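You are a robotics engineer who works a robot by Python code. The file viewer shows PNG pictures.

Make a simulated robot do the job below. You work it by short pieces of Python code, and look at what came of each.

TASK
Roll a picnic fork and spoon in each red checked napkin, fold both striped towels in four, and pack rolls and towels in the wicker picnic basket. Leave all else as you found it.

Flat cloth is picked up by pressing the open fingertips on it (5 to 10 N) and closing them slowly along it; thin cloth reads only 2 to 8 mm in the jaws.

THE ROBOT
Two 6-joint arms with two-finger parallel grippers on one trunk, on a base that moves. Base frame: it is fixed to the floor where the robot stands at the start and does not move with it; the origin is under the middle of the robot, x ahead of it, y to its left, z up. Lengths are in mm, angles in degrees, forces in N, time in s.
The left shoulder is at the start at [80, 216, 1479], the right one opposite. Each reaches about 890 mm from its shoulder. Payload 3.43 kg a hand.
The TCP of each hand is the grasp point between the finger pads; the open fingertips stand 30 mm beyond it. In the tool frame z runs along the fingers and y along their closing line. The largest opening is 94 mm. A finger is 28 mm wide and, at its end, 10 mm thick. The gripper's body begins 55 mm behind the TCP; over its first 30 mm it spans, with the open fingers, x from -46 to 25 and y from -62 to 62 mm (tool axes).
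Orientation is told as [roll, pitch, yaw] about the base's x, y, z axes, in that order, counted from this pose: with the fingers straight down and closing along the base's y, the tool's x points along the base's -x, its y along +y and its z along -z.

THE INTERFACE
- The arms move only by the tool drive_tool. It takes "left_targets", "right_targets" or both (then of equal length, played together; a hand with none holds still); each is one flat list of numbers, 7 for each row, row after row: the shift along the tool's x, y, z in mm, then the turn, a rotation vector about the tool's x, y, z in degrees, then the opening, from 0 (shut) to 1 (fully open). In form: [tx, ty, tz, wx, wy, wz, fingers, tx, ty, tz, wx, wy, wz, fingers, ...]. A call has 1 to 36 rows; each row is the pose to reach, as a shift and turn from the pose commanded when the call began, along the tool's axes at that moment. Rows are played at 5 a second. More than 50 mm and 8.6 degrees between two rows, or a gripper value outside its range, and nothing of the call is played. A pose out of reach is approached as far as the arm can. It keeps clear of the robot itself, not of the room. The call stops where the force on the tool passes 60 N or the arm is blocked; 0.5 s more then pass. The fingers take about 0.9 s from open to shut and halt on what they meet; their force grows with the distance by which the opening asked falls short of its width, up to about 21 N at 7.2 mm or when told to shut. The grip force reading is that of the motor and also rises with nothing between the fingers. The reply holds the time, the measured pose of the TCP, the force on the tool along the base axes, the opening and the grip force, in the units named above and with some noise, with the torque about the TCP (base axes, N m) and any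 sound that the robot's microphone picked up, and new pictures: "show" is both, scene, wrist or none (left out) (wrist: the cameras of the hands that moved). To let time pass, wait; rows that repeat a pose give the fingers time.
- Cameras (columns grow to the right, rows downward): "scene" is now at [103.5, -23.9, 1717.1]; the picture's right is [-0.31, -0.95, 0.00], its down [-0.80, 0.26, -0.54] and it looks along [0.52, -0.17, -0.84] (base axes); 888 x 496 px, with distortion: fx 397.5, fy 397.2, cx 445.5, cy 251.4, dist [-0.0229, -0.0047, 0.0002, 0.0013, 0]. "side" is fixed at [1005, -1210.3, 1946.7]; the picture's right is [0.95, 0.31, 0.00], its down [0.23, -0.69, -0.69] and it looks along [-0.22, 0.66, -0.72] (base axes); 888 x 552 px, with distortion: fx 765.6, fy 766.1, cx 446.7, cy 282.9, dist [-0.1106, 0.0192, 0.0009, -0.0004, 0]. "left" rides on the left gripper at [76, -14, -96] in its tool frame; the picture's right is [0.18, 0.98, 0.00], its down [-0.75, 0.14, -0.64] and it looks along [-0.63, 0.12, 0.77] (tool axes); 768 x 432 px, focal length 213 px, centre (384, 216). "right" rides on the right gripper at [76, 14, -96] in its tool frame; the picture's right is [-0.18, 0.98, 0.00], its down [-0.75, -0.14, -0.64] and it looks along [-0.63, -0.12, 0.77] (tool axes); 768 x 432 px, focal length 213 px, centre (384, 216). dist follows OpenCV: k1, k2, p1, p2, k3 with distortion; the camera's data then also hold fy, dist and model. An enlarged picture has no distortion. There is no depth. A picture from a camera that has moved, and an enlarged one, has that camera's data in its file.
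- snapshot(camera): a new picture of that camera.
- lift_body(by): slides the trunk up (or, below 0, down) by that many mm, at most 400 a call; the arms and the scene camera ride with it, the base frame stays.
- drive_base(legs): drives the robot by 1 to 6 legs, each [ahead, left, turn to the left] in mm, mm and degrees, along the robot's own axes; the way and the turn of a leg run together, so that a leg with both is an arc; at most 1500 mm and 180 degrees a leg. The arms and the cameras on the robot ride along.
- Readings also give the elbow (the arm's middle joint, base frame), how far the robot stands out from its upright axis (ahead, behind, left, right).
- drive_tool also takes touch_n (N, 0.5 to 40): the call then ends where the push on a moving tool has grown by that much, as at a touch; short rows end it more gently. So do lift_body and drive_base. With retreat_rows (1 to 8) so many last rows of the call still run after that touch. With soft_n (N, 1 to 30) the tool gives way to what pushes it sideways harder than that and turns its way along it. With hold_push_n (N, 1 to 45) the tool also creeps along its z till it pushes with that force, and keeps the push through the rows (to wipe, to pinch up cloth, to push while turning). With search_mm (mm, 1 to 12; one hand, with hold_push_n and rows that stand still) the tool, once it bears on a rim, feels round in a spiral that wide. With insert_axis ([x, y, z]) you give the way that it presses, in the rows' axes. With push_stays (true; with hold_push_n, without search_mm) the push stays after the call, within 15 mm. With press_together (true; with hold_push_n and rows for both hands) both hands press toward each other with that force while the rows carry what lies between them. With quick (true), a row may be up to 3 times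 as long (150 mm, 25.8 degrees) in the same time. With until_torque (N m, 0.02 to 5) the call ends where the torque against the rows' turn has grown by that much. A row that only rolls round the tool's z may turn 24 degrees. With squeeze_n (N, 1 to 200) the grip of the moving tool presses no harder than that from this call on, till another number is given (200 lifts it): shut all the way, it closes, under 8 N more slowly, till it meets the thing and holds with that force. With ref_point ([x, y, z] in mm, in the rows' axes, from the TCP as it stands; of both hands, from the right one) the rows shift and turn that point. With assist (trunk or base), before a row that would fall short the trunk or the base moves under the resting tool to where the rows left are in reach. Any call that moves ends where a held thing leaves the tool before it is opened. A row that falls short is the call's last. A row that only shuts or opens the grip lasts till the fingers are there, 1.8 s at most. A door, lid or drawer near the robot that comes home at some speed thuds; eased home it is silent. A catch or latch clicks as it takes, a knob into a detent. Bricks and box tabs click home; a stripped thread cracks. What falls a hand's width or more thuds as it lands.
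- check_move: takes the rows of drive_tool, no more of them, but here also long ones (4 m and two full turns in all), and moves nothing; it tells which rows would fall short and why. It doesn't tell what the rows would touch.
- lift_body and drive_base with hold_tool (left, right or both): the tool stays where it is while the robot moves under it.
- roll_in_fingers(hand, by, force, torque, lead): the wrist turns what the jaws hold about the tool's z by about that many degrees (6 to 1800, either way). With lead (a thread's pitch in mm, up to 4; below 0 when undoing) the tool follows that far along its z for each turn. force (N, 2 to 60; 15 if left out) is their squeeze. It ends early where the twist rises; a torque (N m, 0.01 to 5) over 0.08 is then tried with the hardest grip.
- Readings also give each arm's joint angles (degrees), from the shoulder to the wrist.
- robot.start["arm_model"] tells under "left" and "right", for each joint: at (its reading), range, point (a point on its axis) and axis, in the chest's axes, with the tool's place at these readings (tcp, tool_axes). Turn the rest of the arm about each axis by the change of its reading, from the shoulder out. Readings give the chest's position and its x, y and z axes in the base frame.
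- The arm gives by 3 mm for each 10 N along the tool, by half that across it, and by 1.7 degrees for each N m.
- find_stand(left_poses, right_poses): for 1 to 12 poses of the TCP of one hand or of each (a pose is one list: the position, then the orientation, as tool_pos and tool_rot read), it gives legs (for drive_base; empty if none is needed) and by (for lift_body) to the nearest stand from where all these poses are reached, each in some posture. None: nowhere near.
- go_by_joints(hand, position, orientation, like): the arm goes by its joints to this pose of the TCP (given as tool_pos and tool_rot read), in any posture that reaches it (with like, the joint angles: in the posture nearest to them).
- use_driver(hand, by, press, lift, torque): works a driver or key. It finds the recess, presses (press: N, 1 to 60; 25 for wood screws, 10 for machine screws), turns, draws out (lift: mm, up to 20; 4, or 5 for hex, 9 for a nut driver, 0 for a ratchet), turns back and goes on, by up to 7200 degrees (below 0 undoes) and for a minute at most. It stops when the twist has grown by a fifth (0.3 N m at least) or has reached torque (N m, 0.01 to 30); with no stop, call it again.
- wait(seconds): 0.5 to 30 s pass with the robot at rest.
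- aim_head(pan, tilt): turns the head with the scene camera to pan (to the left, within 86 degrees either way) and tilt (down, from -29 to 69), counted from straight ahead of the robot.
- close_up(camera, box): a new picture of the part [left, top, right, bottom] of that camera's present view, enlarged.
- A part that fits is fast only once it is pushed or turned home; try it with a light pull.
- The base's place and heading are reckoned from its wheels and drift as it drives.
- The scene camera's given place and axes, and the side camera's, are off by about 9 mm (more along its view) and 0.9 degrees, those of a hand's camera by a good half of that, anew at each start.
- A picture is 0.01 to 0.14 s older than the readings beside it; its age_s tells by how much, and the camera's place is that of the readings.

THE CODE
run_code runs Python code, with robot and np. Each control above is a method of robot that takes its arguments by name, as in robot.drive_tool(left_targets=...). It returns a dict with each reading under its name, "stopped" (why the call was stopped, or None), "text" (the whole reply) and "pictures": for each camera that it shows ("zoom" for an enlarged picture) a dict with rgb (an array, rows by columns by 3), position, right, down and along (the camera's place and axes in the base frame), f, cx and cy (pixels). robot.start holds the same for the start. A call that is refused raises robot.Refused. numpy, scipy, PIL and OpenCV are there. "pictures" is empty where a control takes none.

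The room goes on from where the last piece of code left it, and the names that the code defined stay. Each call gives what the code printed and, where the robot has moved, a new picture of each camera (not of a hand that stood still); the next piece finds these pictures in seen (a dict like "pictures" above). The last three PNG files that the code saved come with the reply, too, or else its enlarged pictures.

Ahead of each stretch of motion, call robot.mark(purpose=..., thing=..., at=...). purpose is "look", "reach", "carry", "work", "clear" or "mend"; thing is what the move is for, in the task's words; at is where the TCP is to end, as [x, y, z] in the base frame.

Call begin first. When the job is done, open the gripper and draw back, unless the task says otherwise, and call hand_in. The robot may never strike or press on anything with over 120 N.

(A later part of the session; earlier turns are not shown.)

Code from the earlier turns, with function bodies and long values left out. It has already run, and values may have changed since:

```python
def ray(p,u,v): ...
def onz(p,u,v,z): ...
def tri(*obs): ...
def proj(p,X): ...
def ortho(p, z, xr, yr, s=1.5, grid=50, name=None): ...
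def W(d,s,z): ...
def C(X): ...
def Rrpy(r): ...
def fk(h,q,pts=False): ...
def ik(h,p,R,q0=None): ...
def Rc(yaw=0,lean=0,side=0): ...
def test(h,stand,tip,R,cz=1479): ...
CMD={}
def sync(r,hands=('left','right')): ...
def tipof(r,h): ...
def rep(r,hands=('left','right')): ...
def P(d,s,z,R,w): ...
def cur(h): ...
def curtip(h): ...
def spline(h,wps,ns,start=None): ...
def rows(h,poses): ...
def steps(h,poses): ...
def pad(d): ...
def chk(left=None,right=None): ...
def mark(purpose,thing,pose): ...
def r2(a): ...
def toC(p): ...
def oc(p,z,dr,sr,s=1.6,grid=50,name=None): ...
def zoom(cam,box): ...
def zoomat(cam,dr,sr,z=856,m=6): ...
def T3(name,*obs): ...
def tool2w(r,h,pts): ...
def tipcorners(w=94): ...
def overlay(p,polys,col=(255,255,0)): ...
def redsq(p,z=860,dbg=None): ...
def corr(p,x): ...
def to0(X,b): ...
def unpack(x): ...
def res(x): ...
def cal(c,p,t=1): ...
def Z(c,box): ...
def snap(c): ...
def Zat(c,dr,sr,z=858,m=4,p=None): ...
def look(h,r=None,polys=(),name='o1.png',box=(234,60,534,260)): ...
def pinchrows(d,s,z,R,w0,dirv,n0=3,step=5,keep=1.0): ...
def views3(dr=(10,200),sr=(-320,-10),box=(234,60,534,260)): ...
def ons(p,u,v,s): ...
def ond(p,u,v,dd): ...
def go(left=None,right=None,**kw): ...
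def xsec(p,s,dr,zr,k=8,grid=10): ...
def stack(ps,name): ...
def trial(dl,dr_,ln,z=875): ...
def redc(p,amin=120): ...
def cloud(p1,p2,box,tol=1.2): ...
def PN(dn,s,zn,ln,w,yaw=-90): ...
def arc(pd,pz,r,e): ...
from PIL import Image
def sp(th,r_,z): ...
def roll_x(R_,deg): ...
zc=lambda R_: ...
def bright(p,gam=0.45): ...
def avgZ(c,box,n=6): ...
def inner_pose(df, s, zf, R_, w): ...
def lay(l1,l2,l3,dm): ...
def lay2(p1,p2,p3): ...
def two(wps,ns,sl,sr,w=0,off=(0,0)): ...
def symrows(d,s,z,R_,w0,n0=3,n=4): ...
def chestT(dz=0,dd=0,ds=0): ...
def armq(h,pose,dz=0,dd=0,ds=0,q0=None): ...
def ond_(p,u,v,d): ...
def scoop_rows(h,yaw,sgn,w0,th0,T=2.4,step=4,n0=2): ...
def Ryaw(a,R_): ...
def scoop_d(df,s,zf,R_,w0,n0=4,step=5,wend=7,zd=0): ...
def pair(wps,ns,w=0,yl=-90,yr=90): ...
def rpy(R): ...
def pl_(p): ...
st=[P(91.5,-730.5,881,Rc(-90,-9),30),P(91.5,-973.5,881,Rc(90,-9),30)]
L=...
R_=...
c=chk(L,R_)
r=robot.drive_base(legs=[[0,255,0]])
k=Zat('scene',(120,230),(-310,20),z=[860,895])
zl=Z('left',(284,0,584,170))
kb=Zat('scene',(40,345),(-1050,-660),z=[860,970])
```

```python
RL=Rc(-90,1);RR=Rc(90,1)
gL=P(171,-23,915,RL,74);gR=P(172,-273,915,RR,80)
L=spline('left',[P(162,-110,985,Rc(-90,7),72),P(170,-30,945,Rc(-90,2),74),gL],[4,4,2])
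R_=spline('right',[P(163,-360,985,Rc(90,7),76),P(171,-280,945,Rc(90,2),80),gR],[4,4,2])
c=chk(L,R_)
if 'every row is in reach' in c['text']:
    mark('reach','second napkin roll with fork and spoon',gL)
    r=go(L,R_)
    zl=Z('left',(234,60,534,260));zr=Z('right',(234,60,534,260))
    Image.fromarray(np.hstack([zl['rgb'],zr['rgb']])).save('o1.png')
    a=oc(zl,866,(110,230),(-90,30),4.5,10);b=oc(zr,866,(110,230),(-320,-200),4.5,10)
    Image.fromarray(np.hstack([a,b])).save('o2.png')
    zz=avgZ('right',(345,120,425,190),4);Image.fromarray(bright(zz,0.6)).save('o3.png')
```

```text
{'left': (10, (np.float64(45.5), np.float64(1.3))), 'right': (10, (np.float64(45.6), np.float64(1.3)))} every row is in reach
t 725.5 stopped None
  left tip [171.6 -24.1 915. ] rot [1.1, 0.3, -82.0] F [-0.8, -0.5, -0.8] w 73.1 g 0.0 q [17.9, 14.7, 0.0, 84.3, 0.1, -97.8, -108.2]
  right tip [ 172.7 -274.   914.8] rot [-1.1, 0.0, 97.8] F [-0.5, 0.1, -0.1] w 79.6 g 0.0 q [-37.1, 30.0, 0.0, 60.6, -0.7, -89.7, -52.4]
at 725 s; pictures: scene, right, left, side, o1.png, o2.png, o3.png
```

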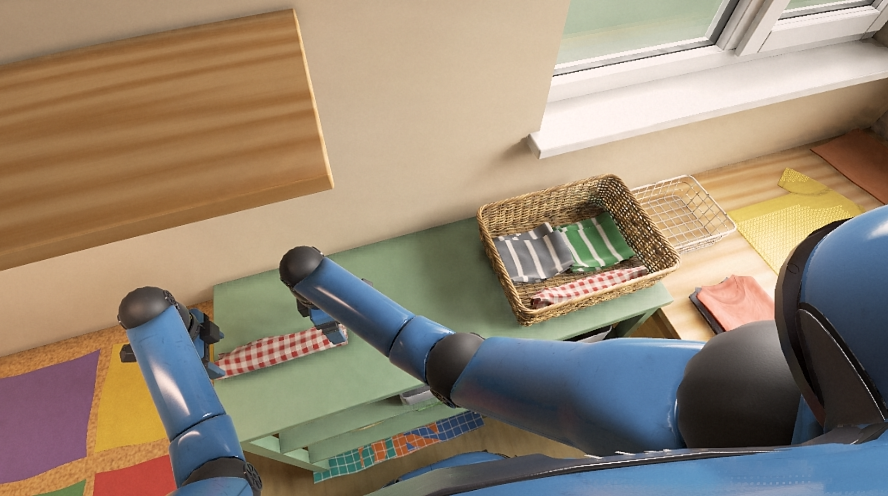

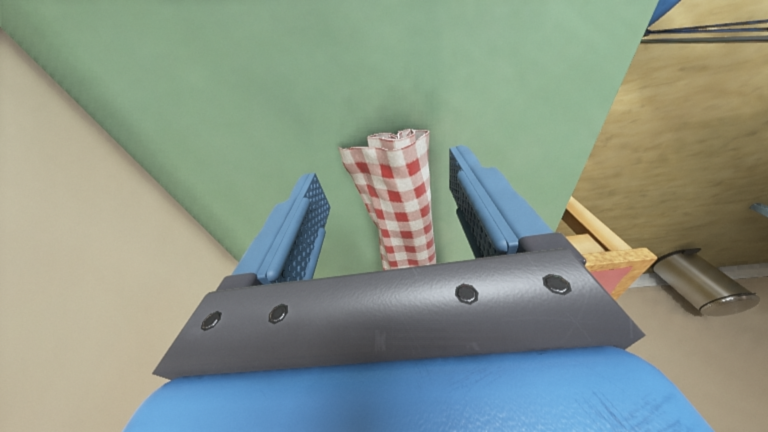

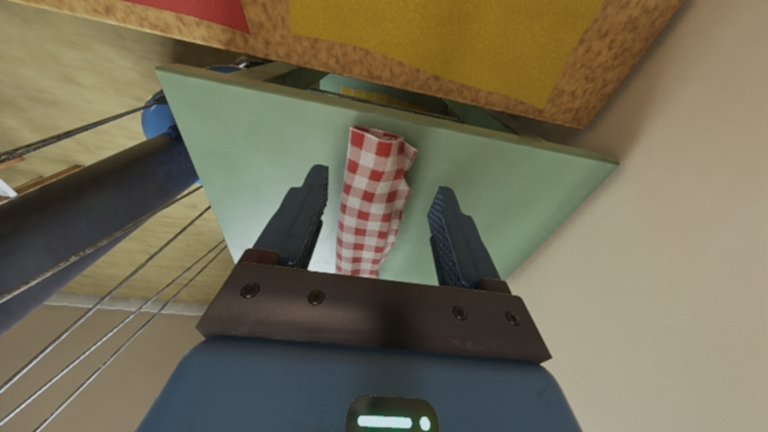

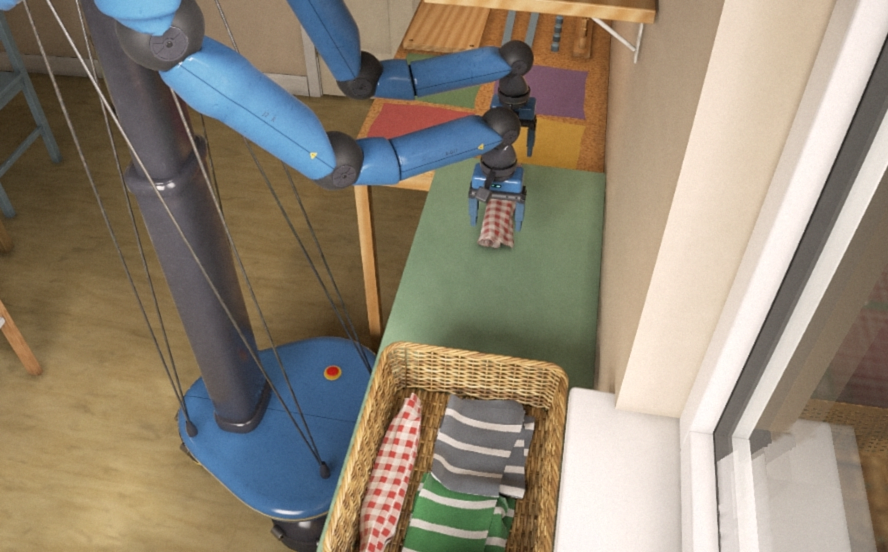

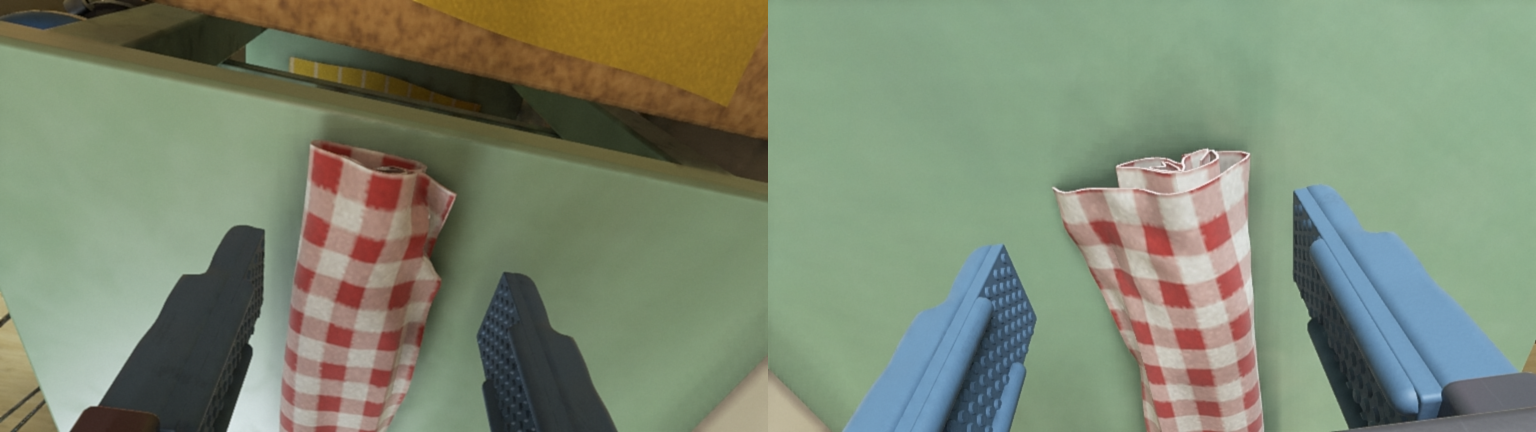

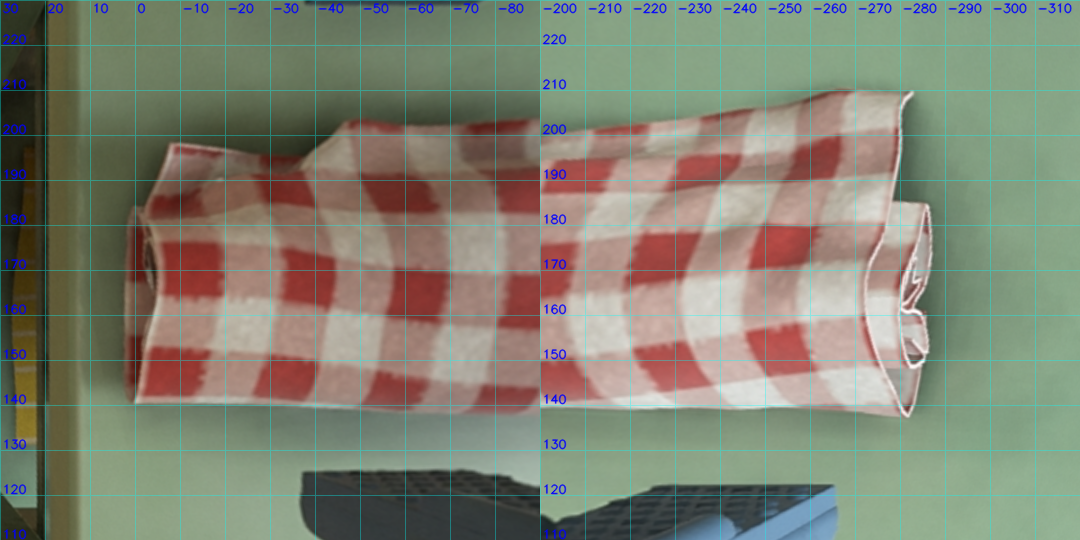

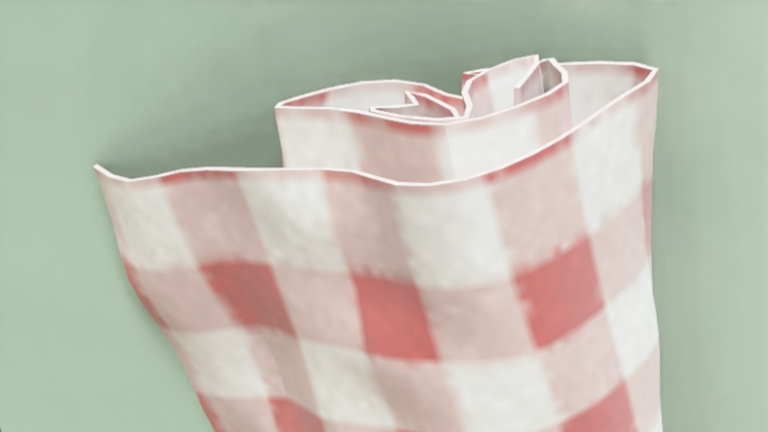

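```python
CMD['left'][2]=73.1;CMD['right'][2]=79.6
gL=P(168,-21,862.3,RL,73.1);gR=P(173.5,-271,862.3,RR,79.6)
L=spline('left',[gL],[5]);R_=spline('right',[gR],[5])
mark('reach','second napkin roll with fork and spoon (both ends)',gL)
r=go(L,R_)
zl=Z('left',(234,60,534,260));zr=Z('right',(234,60,534,260))
Image.fromarray(np.hstack([zl['rgb'],zr['rgb']])).save('o1.png')
```

```text
t 726.9 stopped None
  left tip [167.4 -21.9 862.7] rot [1.1, 0.2, -82.0] F [-0.5, -1.1, -0.1] w 73.1 g 0.0 q [18.4, 14.5, 0.0, 75.1, 0.1, -88.5, -108.7]
  right tip [ 173.8 -272.4  862.3] rot [-1.1, 0.1, 97.8] F [-0.7, 0.9, -0.3] w 79.6 g 0.1 q [-37.1, 33.1, 0.0, 45.7, -0.8, -77.9, -52.2]
at 727 s; pictures: scene, right, left, side, o1.png
```

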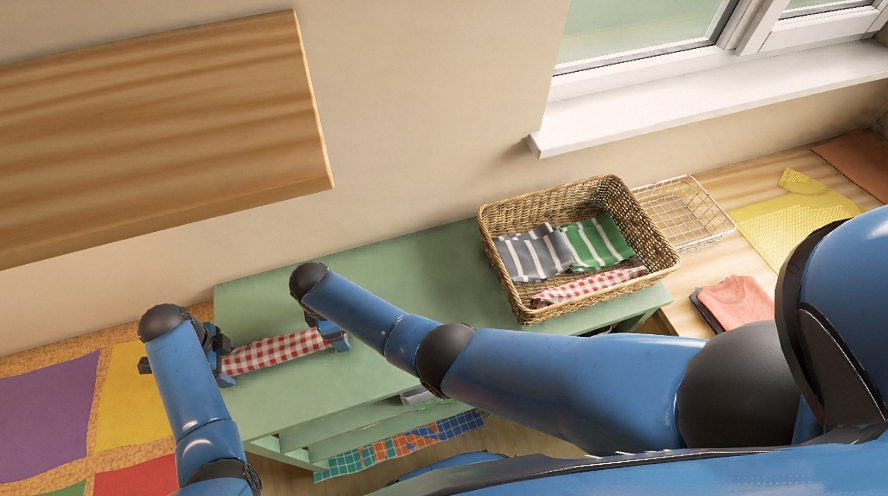

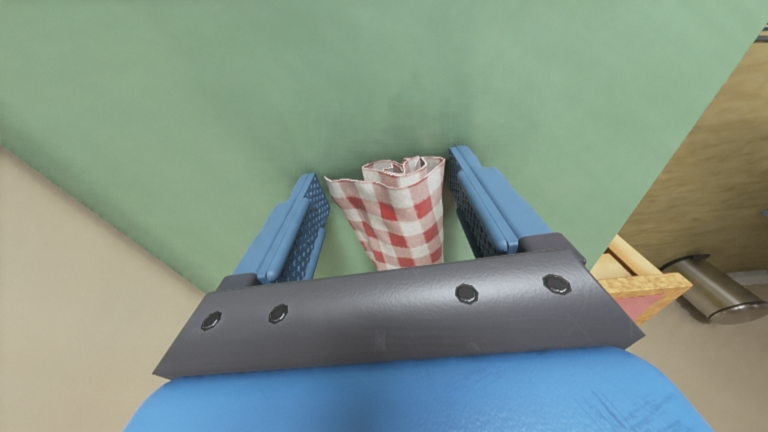

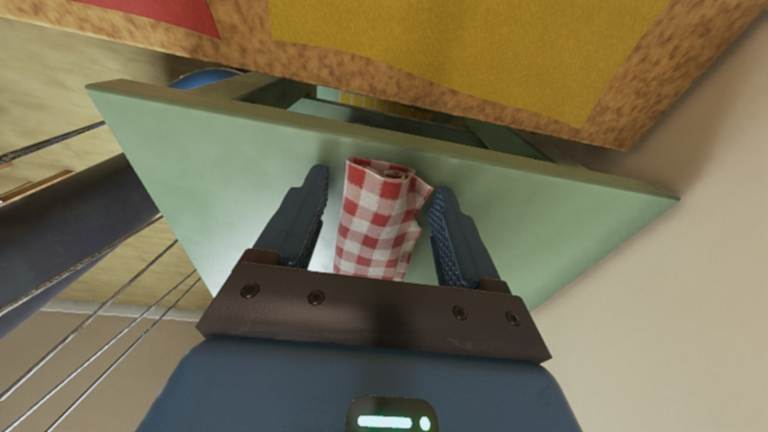

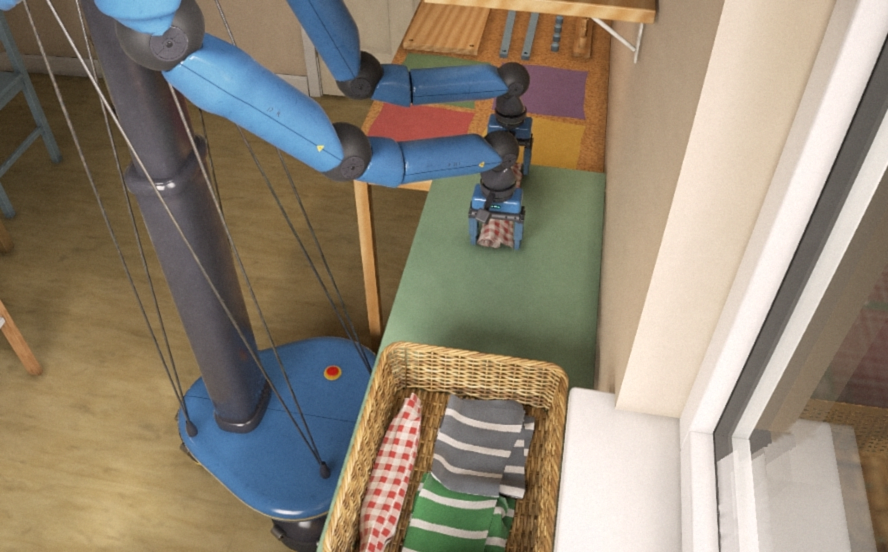

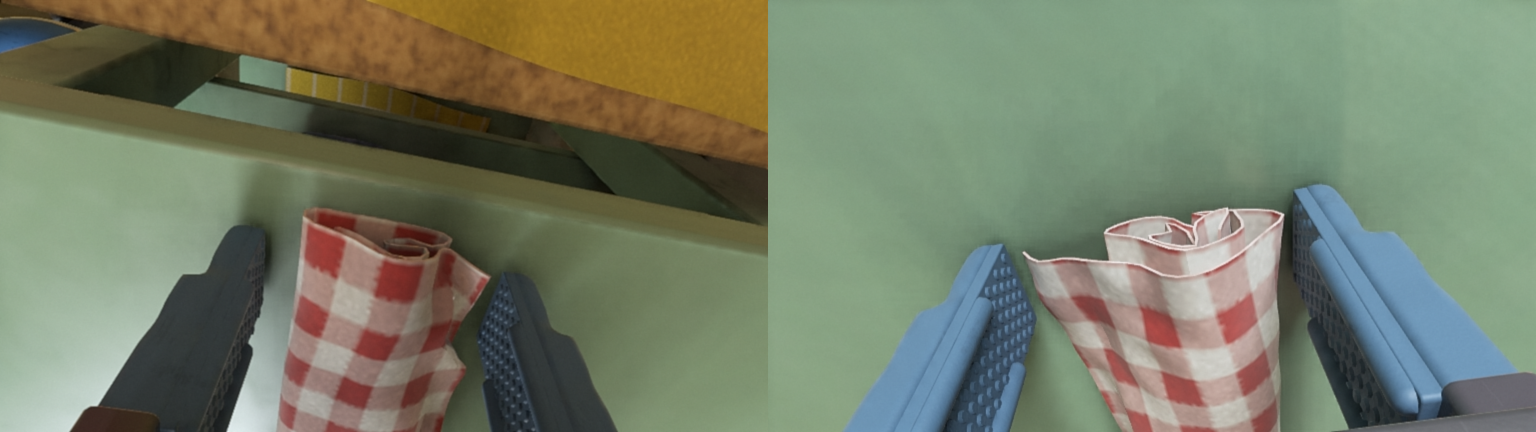

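```python
RL=Rc(-90,0.3);RR=Rc(90,0.3)
wl=[68,58,46,34,22,12,0,0];wr=[74,62,49,36,23,12,0,0]
L=[P(168-3*min(1,(i+1)/5),-21,861,RL,w) for i,w in enumerate(wl)]
R_=[P(173.5-7.5*min(1,(i+1)/5),-270.5,861.2,RR,w) for i,w in enumerate(wr)]
mark('reach','second napkin roll with fork and spoon (pinch both ends)',L[-1])
r=go(L,R_)
zl=Z('left',(284,100,484,240));zr=Z('right',(284,100,484,240))
Image.fromarray(np.hstack([zl['rgb'],zr['rgb']])).save('o1.png')
k=Zat('scene',(120,220),(-290,0),z=[860,900]);Image.fromarray(k['rgb']).save('o2.png')
g=Zat('side',(120,220),(-295,-220),z=[860,900]);Image.fromarray(g['rgb']).save('o3.png')
```

```text
t 734.6 stopped None
  left tip [164.6 -22.5 861.5] rot [0.5, -0.1, -81.9] F [1.0, -0.8, -0.4] w 7.9 g 13.3 q [18.5, 14.6, 0.0, 74.6, 0.3, -88.9, -108.8]
  right tip [ 166.1 -271.2  861.8] rot [-0.4, 0.0, 97.7] F [0.9, -0.1, 0.8] w 7.8 g 9.5 q [-37.5, 32.4, 0.0, 46.8, -0.3, -78.9, -51.8]
at 735 s; pictures: scene, right, left, side, o1.png, o2.png, o3.png
```

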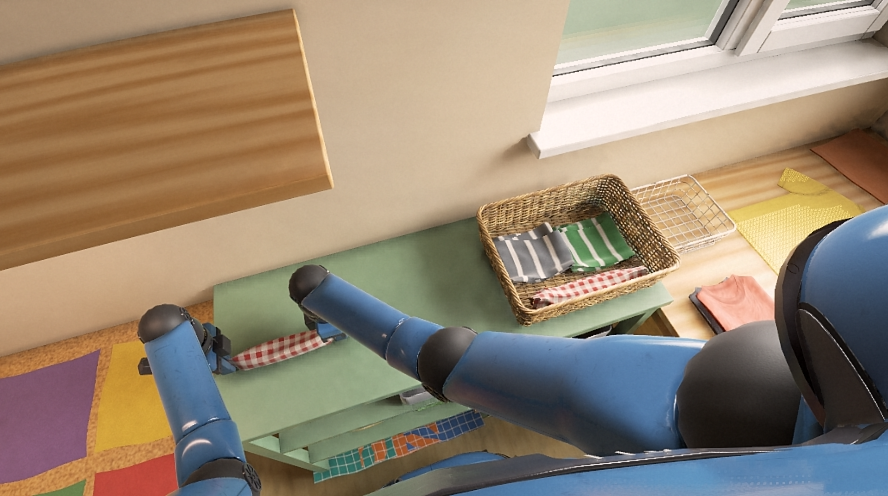

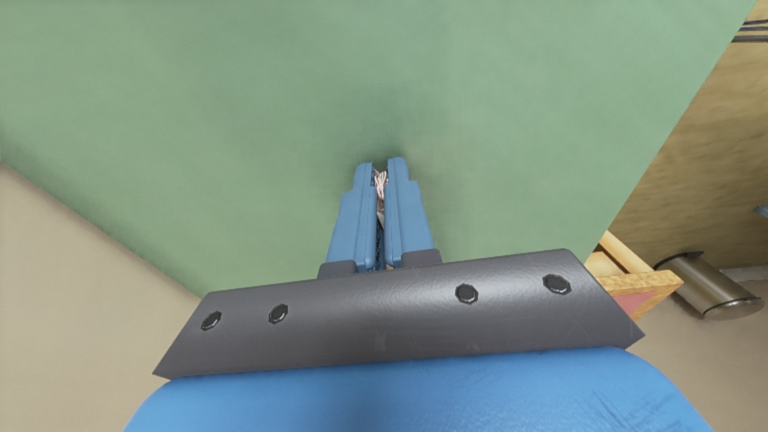

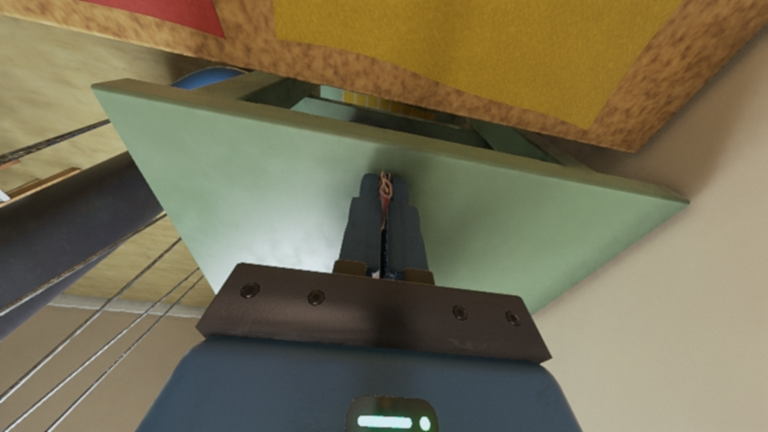

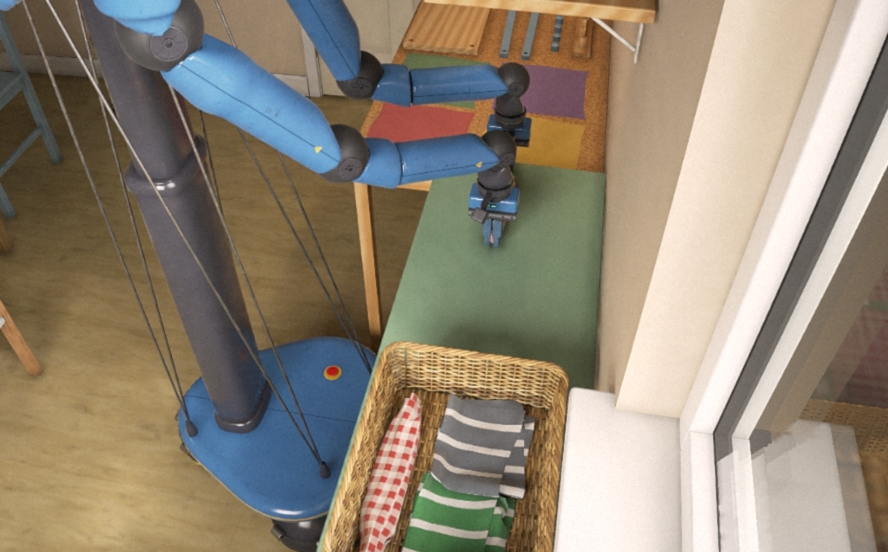

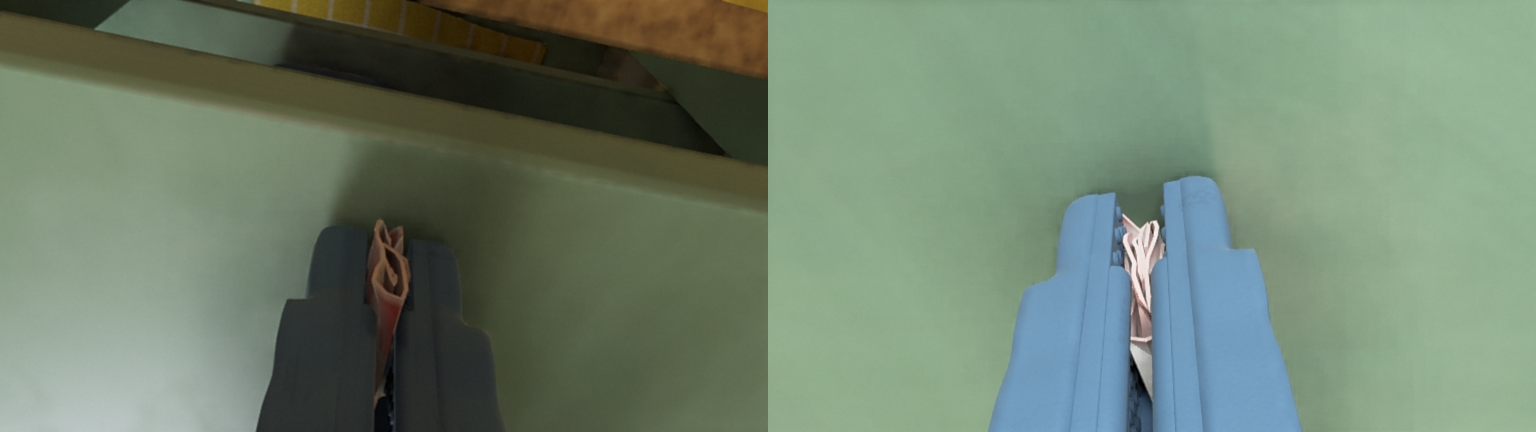

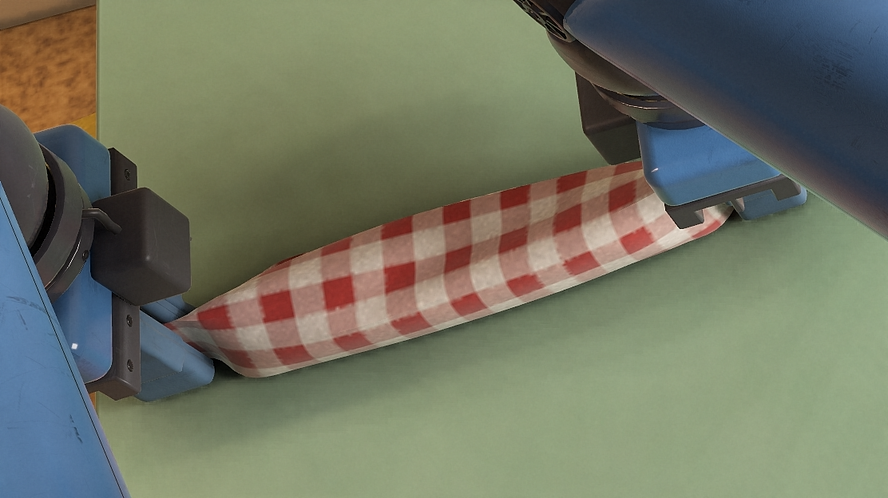

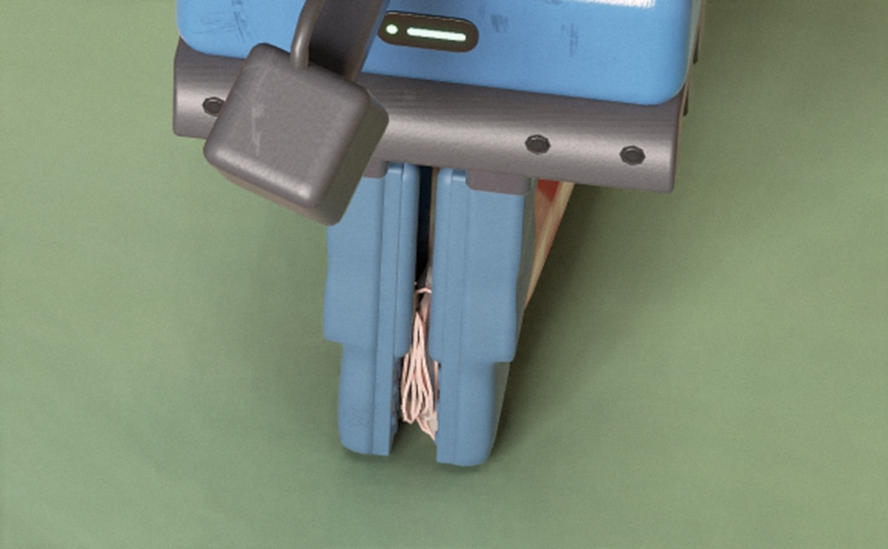

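```python
import inspect
mark('carry','roll 1 (napkin with fork and spoon)',P(144,-726,890,Rc(-90,0),0))
L,R_=pair([(165,-20,872,0.5,-1,252),(163,-22,905,2,-1,252)],[3,4])
print(chk(L,R_)['text'][:200])
r=go(L,R_)
```

```text
{'left': (7, (np.float64(10.4), np.float64(0.4))), 'right': (7, (np.float64(10.4), np.float64(0.4)))} every row is in reach
every row is in reach
t 737.4 stopped None
  left tip [161.2 -23.4 905.5] rot [2.0, -0.1, -82.3] F [0.1, -1.8, -2.1] w 7.8 g 13.0 q [18.8, 12.6, 0.0, 85.4, 0.7, -96.1, -109.3]
  right tip [ 162.1 -274.7  904.1] rot [-1.8, 0.0, 97.7] F [-1.5, 0.2, -4.0] w 7.5 g 9.8 q [-37.9, 28.0, 0.0, 62.0, -1.2, -88.6, -51.5]
at 737 s; pictures: scene, right, left, side
```

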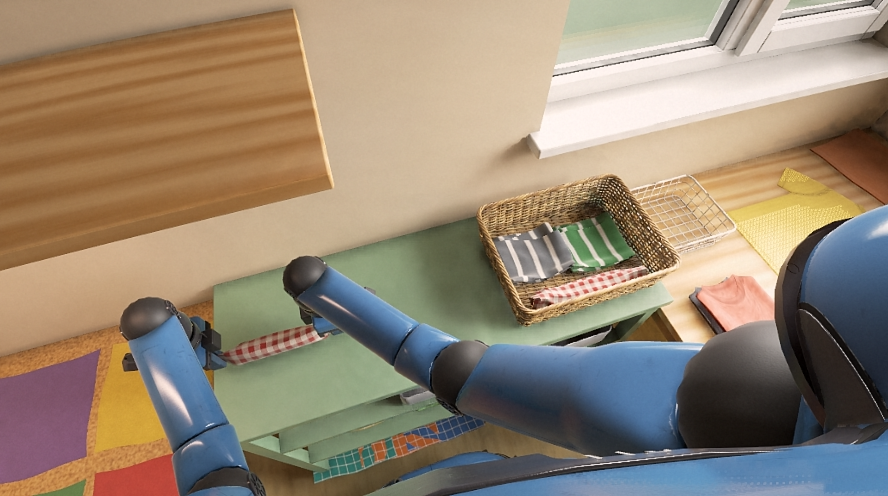

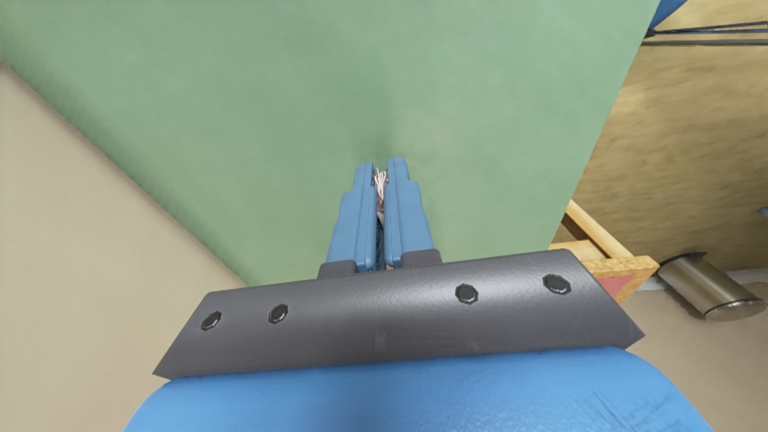

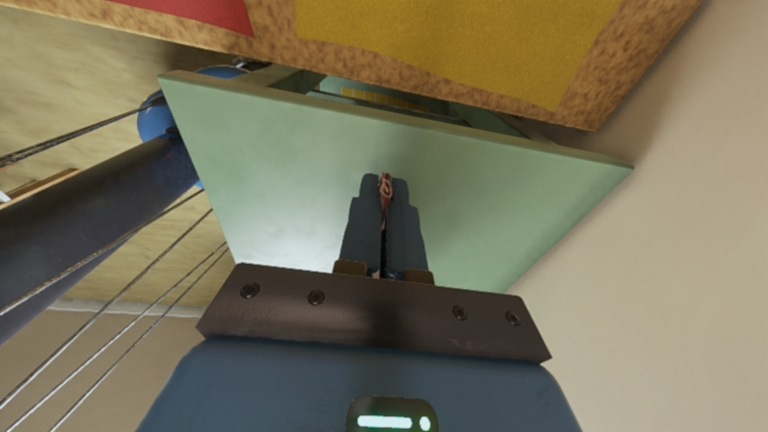

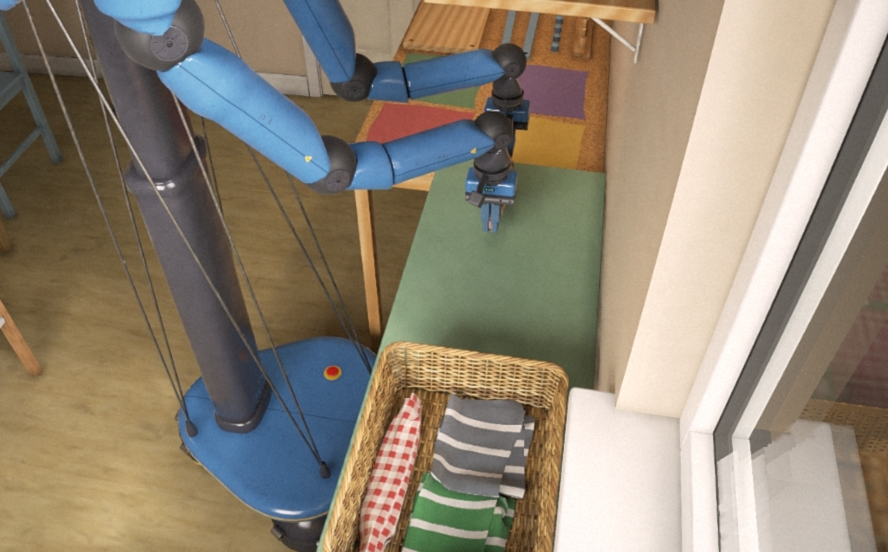

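```python
p=robot.close_up(camera='scene',box=[195,290,355,390])
Image.fromarray(p['pictures']['zoom']['rgb']).save('o1.png')
```

```text
at 737 s; pictures: o1.png
```

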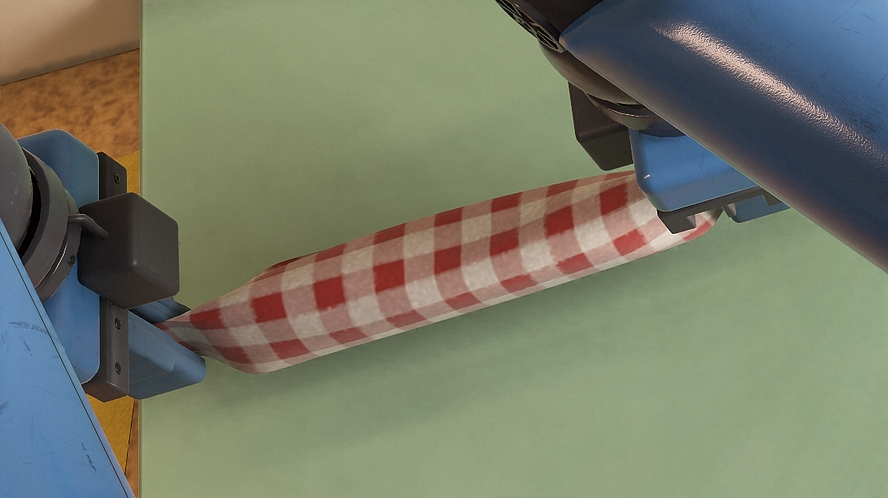

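```python
L,R_=pair([(152,-110,960,7,-0.5,252),(140,-255,1010,12.5,0,252)],[5,6])
c=chk(L,R_)
if 'fall short' not in c['text'] and 'every row is in reach' in c['text']:
    r=go(L,R_)
```

```text
{'left': (11, (np.float64(28.2), np.float64(1.0))), 'right': (11, (np.float64(28.2), np.float64(1.0)))} every row is in reach
t 740.6 stopped None
  left tip [ 140.4 -255.8 1010.3] rot [12.3, 0.0, -82.0] F [1.2, -1.7, -1.5] w 7.8 g 13.1 q [-14.8, 4.1, 0.0, 114.7, -3.2, -106.8, -76.8]
  right tip [ 139.7 -508.  1009.5] rot [-12.4, 0.0, 98.0] F [-1.3, 0.3, -1.5] w 7.5 g 9.2 q [-14.3, 3.3, 0.0, 115.4, -3.3, -106.7, -76.7]
at 741 s; pictures: scene, right, left, side
```

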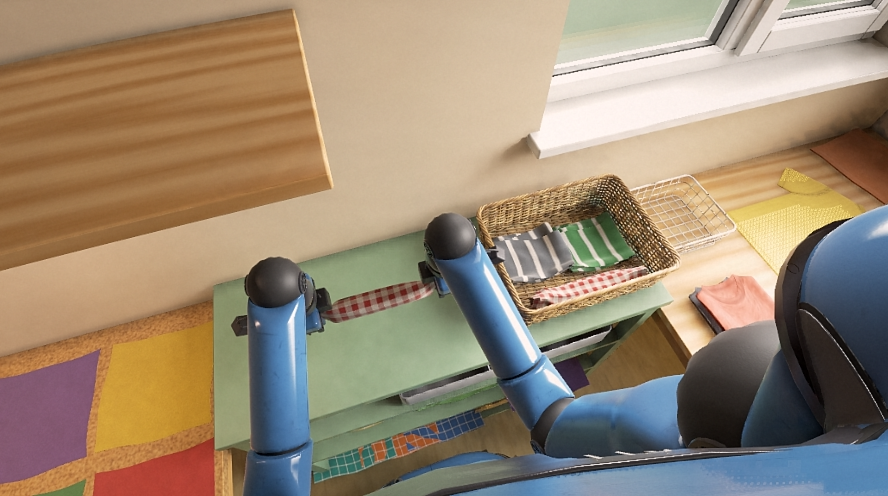

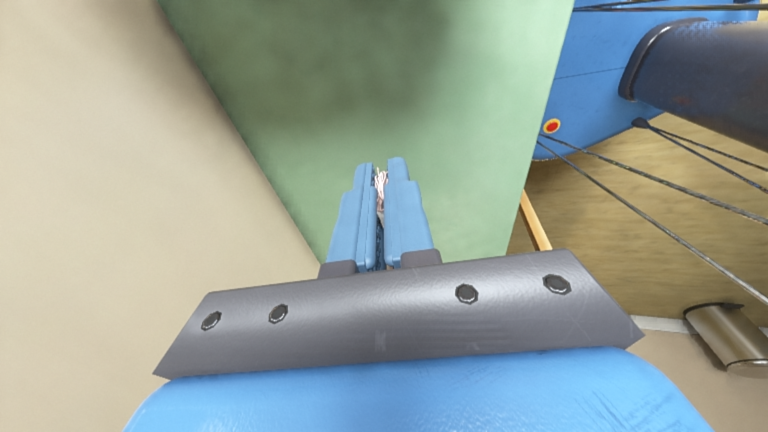

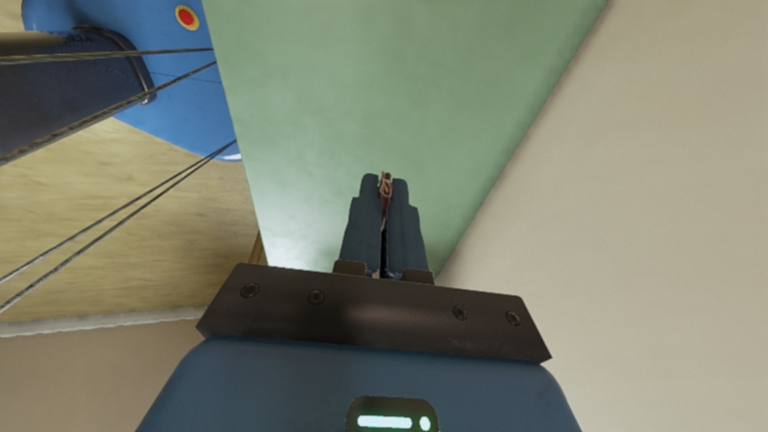

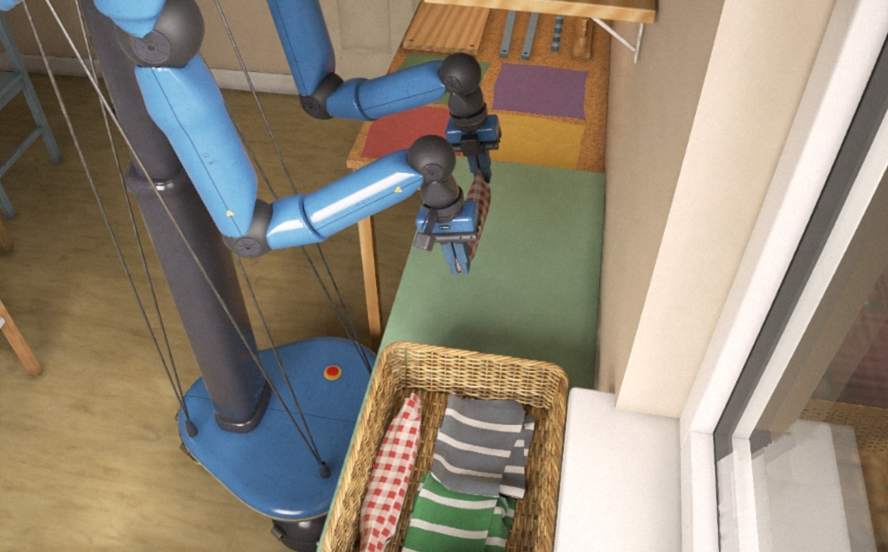

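```python
r=robot.drive_base(legs=[[0,-260,0]])
sync(r);rep(r);CMD['left'][2]=CMD['right'][2]=0
print(r['text'][:1500])
```

```text
t 758.4 stopped None
  left tip [ 140.8 -510.1 1009.7] rot [12.2, 0.0, -81.8] F [-0.1, -1.0, -1.5] w 7.8 g 13.0 q [-14.9, 3.9, 0.0, 114.7, -3.2, -106.8, -76.7]
  right tip [ 141.7 -762.2 1009.5] rot [-12.4, 0.0, 98.2] F [-1.4, 1.0, -1.9] w 7.5 g 9.0 q [-14.3, 3.3, 0.0, 115.4, -3.3, -106.7, -76.6]
time_s: 758.4
left_tool_pos: [737.2, -316.7, 1039.0]
left_tool_rot: [12.2, 0.0, -81.8]
left_ft_force: [-0.1, -1.0, -1.5]
left_moment: [-0.28, -0.05, -0.09]
left_width: 7.8
left_grasp_force: 13.0
left_joint angles: [-14.9, 3.9, 0.0, 114.7, -3.2, -106.8, -76.7]
left_elbow: [399.0, -290.0, 1120.0]
right_tool_pos: [772.1, -566.3, 1038.8]
right_tool_rot: [-12.4, 0.0, 98.2]
right_ft_force: [-1.4, 1.0, -1.9]
right_moment: [-0.15, -0.05, -0.05]
right_width: 7.5
right_grasp_force: 9.0
right_joint angles: [-14.3, 3.3, 0.0, 115.4, -3.3, -106.7, -76.6]
right_elbow: [455.0, -688.0, 1119.0]
trunk travel left (down, up): [-810.0, 30.0]
robot x, y, heading: [290.2, -504.2, 8.3]
stands out: [510.0, 400.0, 370.0, 350.0]
chest position: [290.9, -508.2, 1478.7]
chest axes: [[0.989, 0.148, -0.0003], [-0.148, 0.989, -0.0003], [0.0002, 0.0003, 1.0]]
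head pan, tilt: [-18.0, 57.1]
at 758 s; pictures: scene, right, left, side
```

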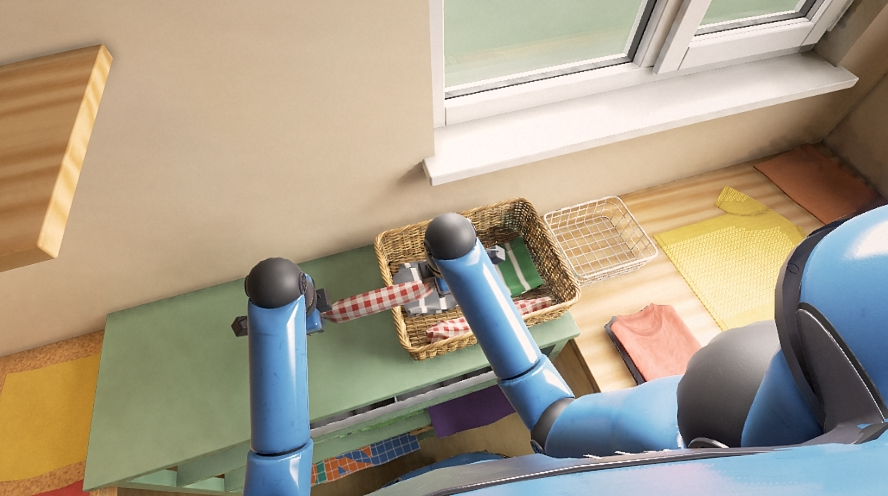

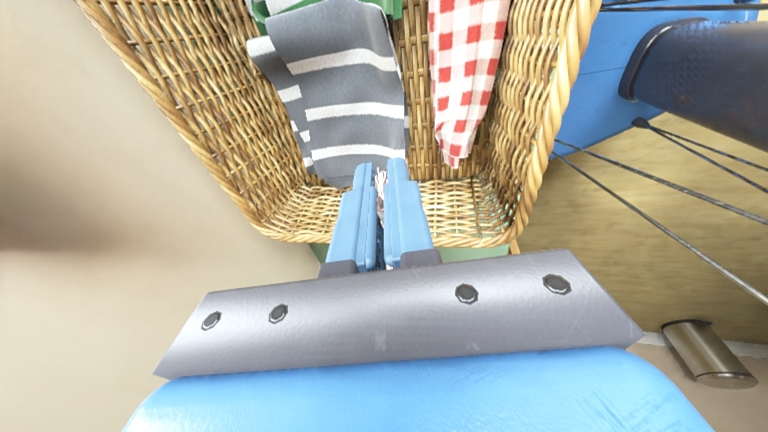

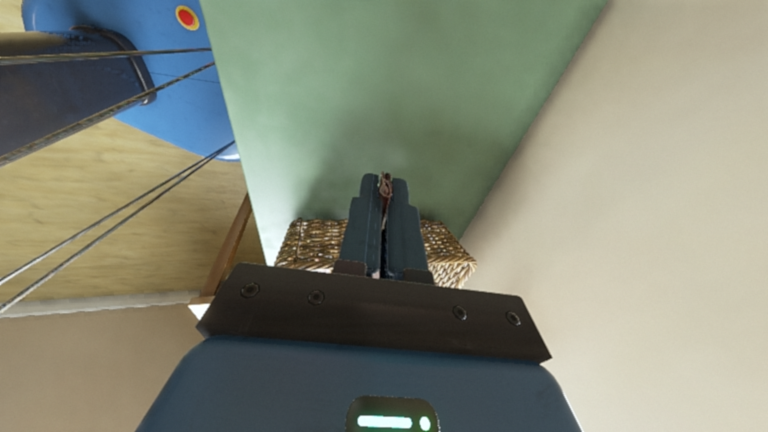

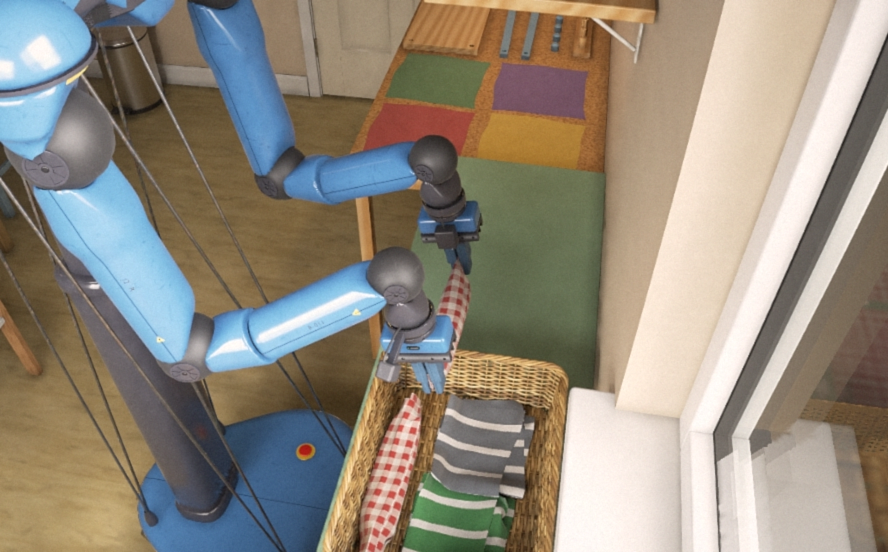

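```python
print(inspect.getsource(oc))
a=oc(seen['right'],872,(20,360),(-900,-620),2.5,20)
b=oc(seen['right'],964,(20,360),(-900,-620),2.5,20)
print(type(a),getattr(a,'shape',None))
Image.fromarray(np.hstack([a,b])).save('o1.png')
c=oc(seen['side'],964,(0,380),(-1080,-620),2,20)
Image.fromarray(c).save('o2.png')
```

```text
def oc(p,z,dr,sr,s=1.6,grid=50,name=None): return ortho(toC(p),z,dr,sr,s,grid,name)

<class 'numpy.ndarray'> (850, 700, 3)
at 758 s; pictures: o1.png, o2.png
```

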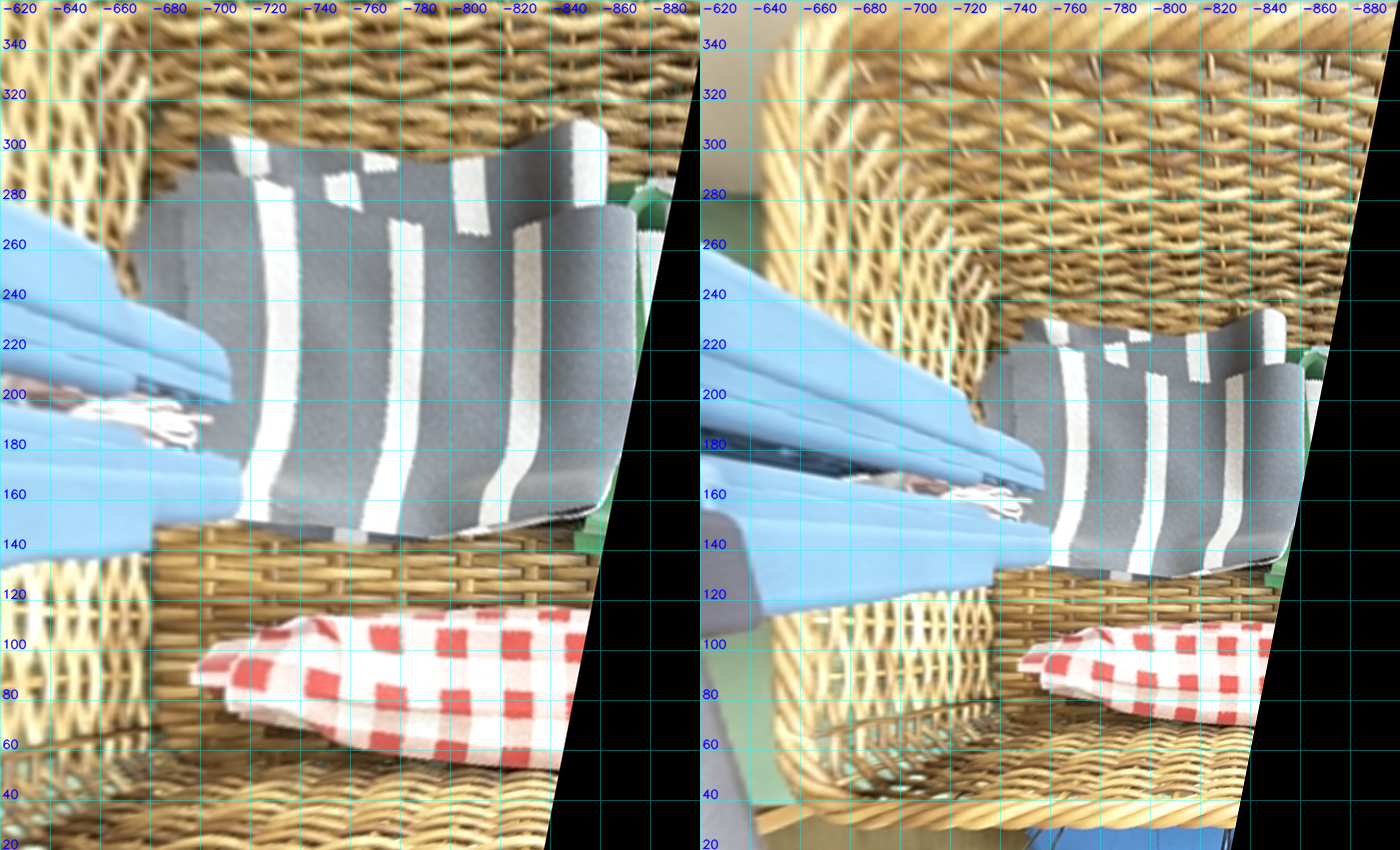

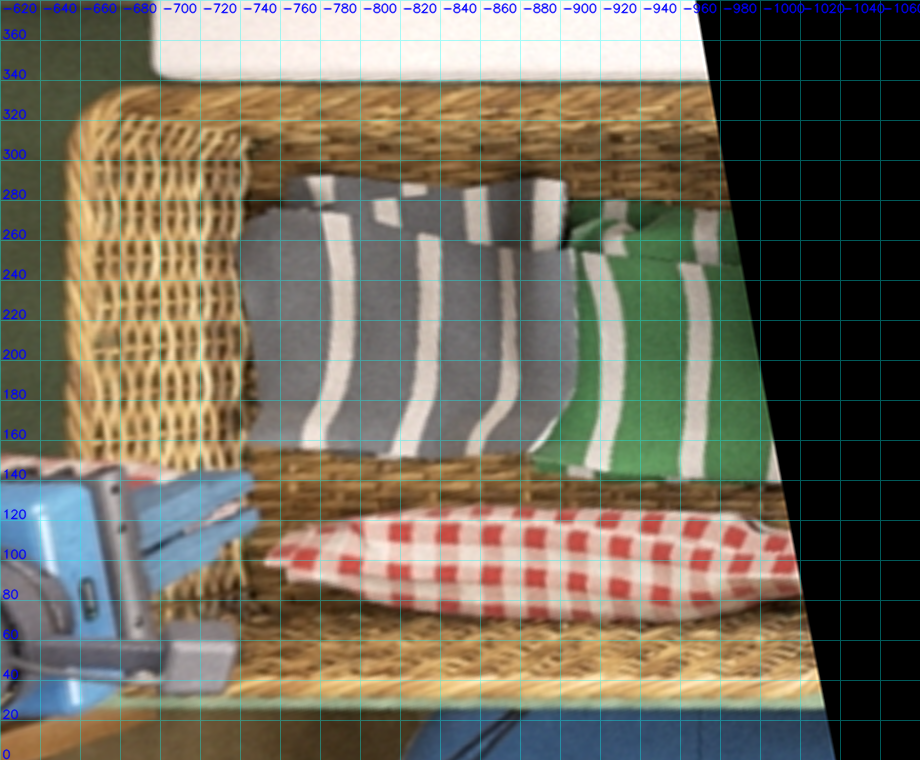

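```python
p=robot.close_up(camera='side',box=[350,470,480,552])
Image.fromarray(p['pictures']['zoom']['rgb']).save('o1.png')
p=robot.close_up(camera='scene',box=[480,260,600,335])
Image.fromarray(p['pictures']['zoom']['rgb']).save('o2.png')
```

```text
at 758 s; pictures: o1.png, o2.png
```

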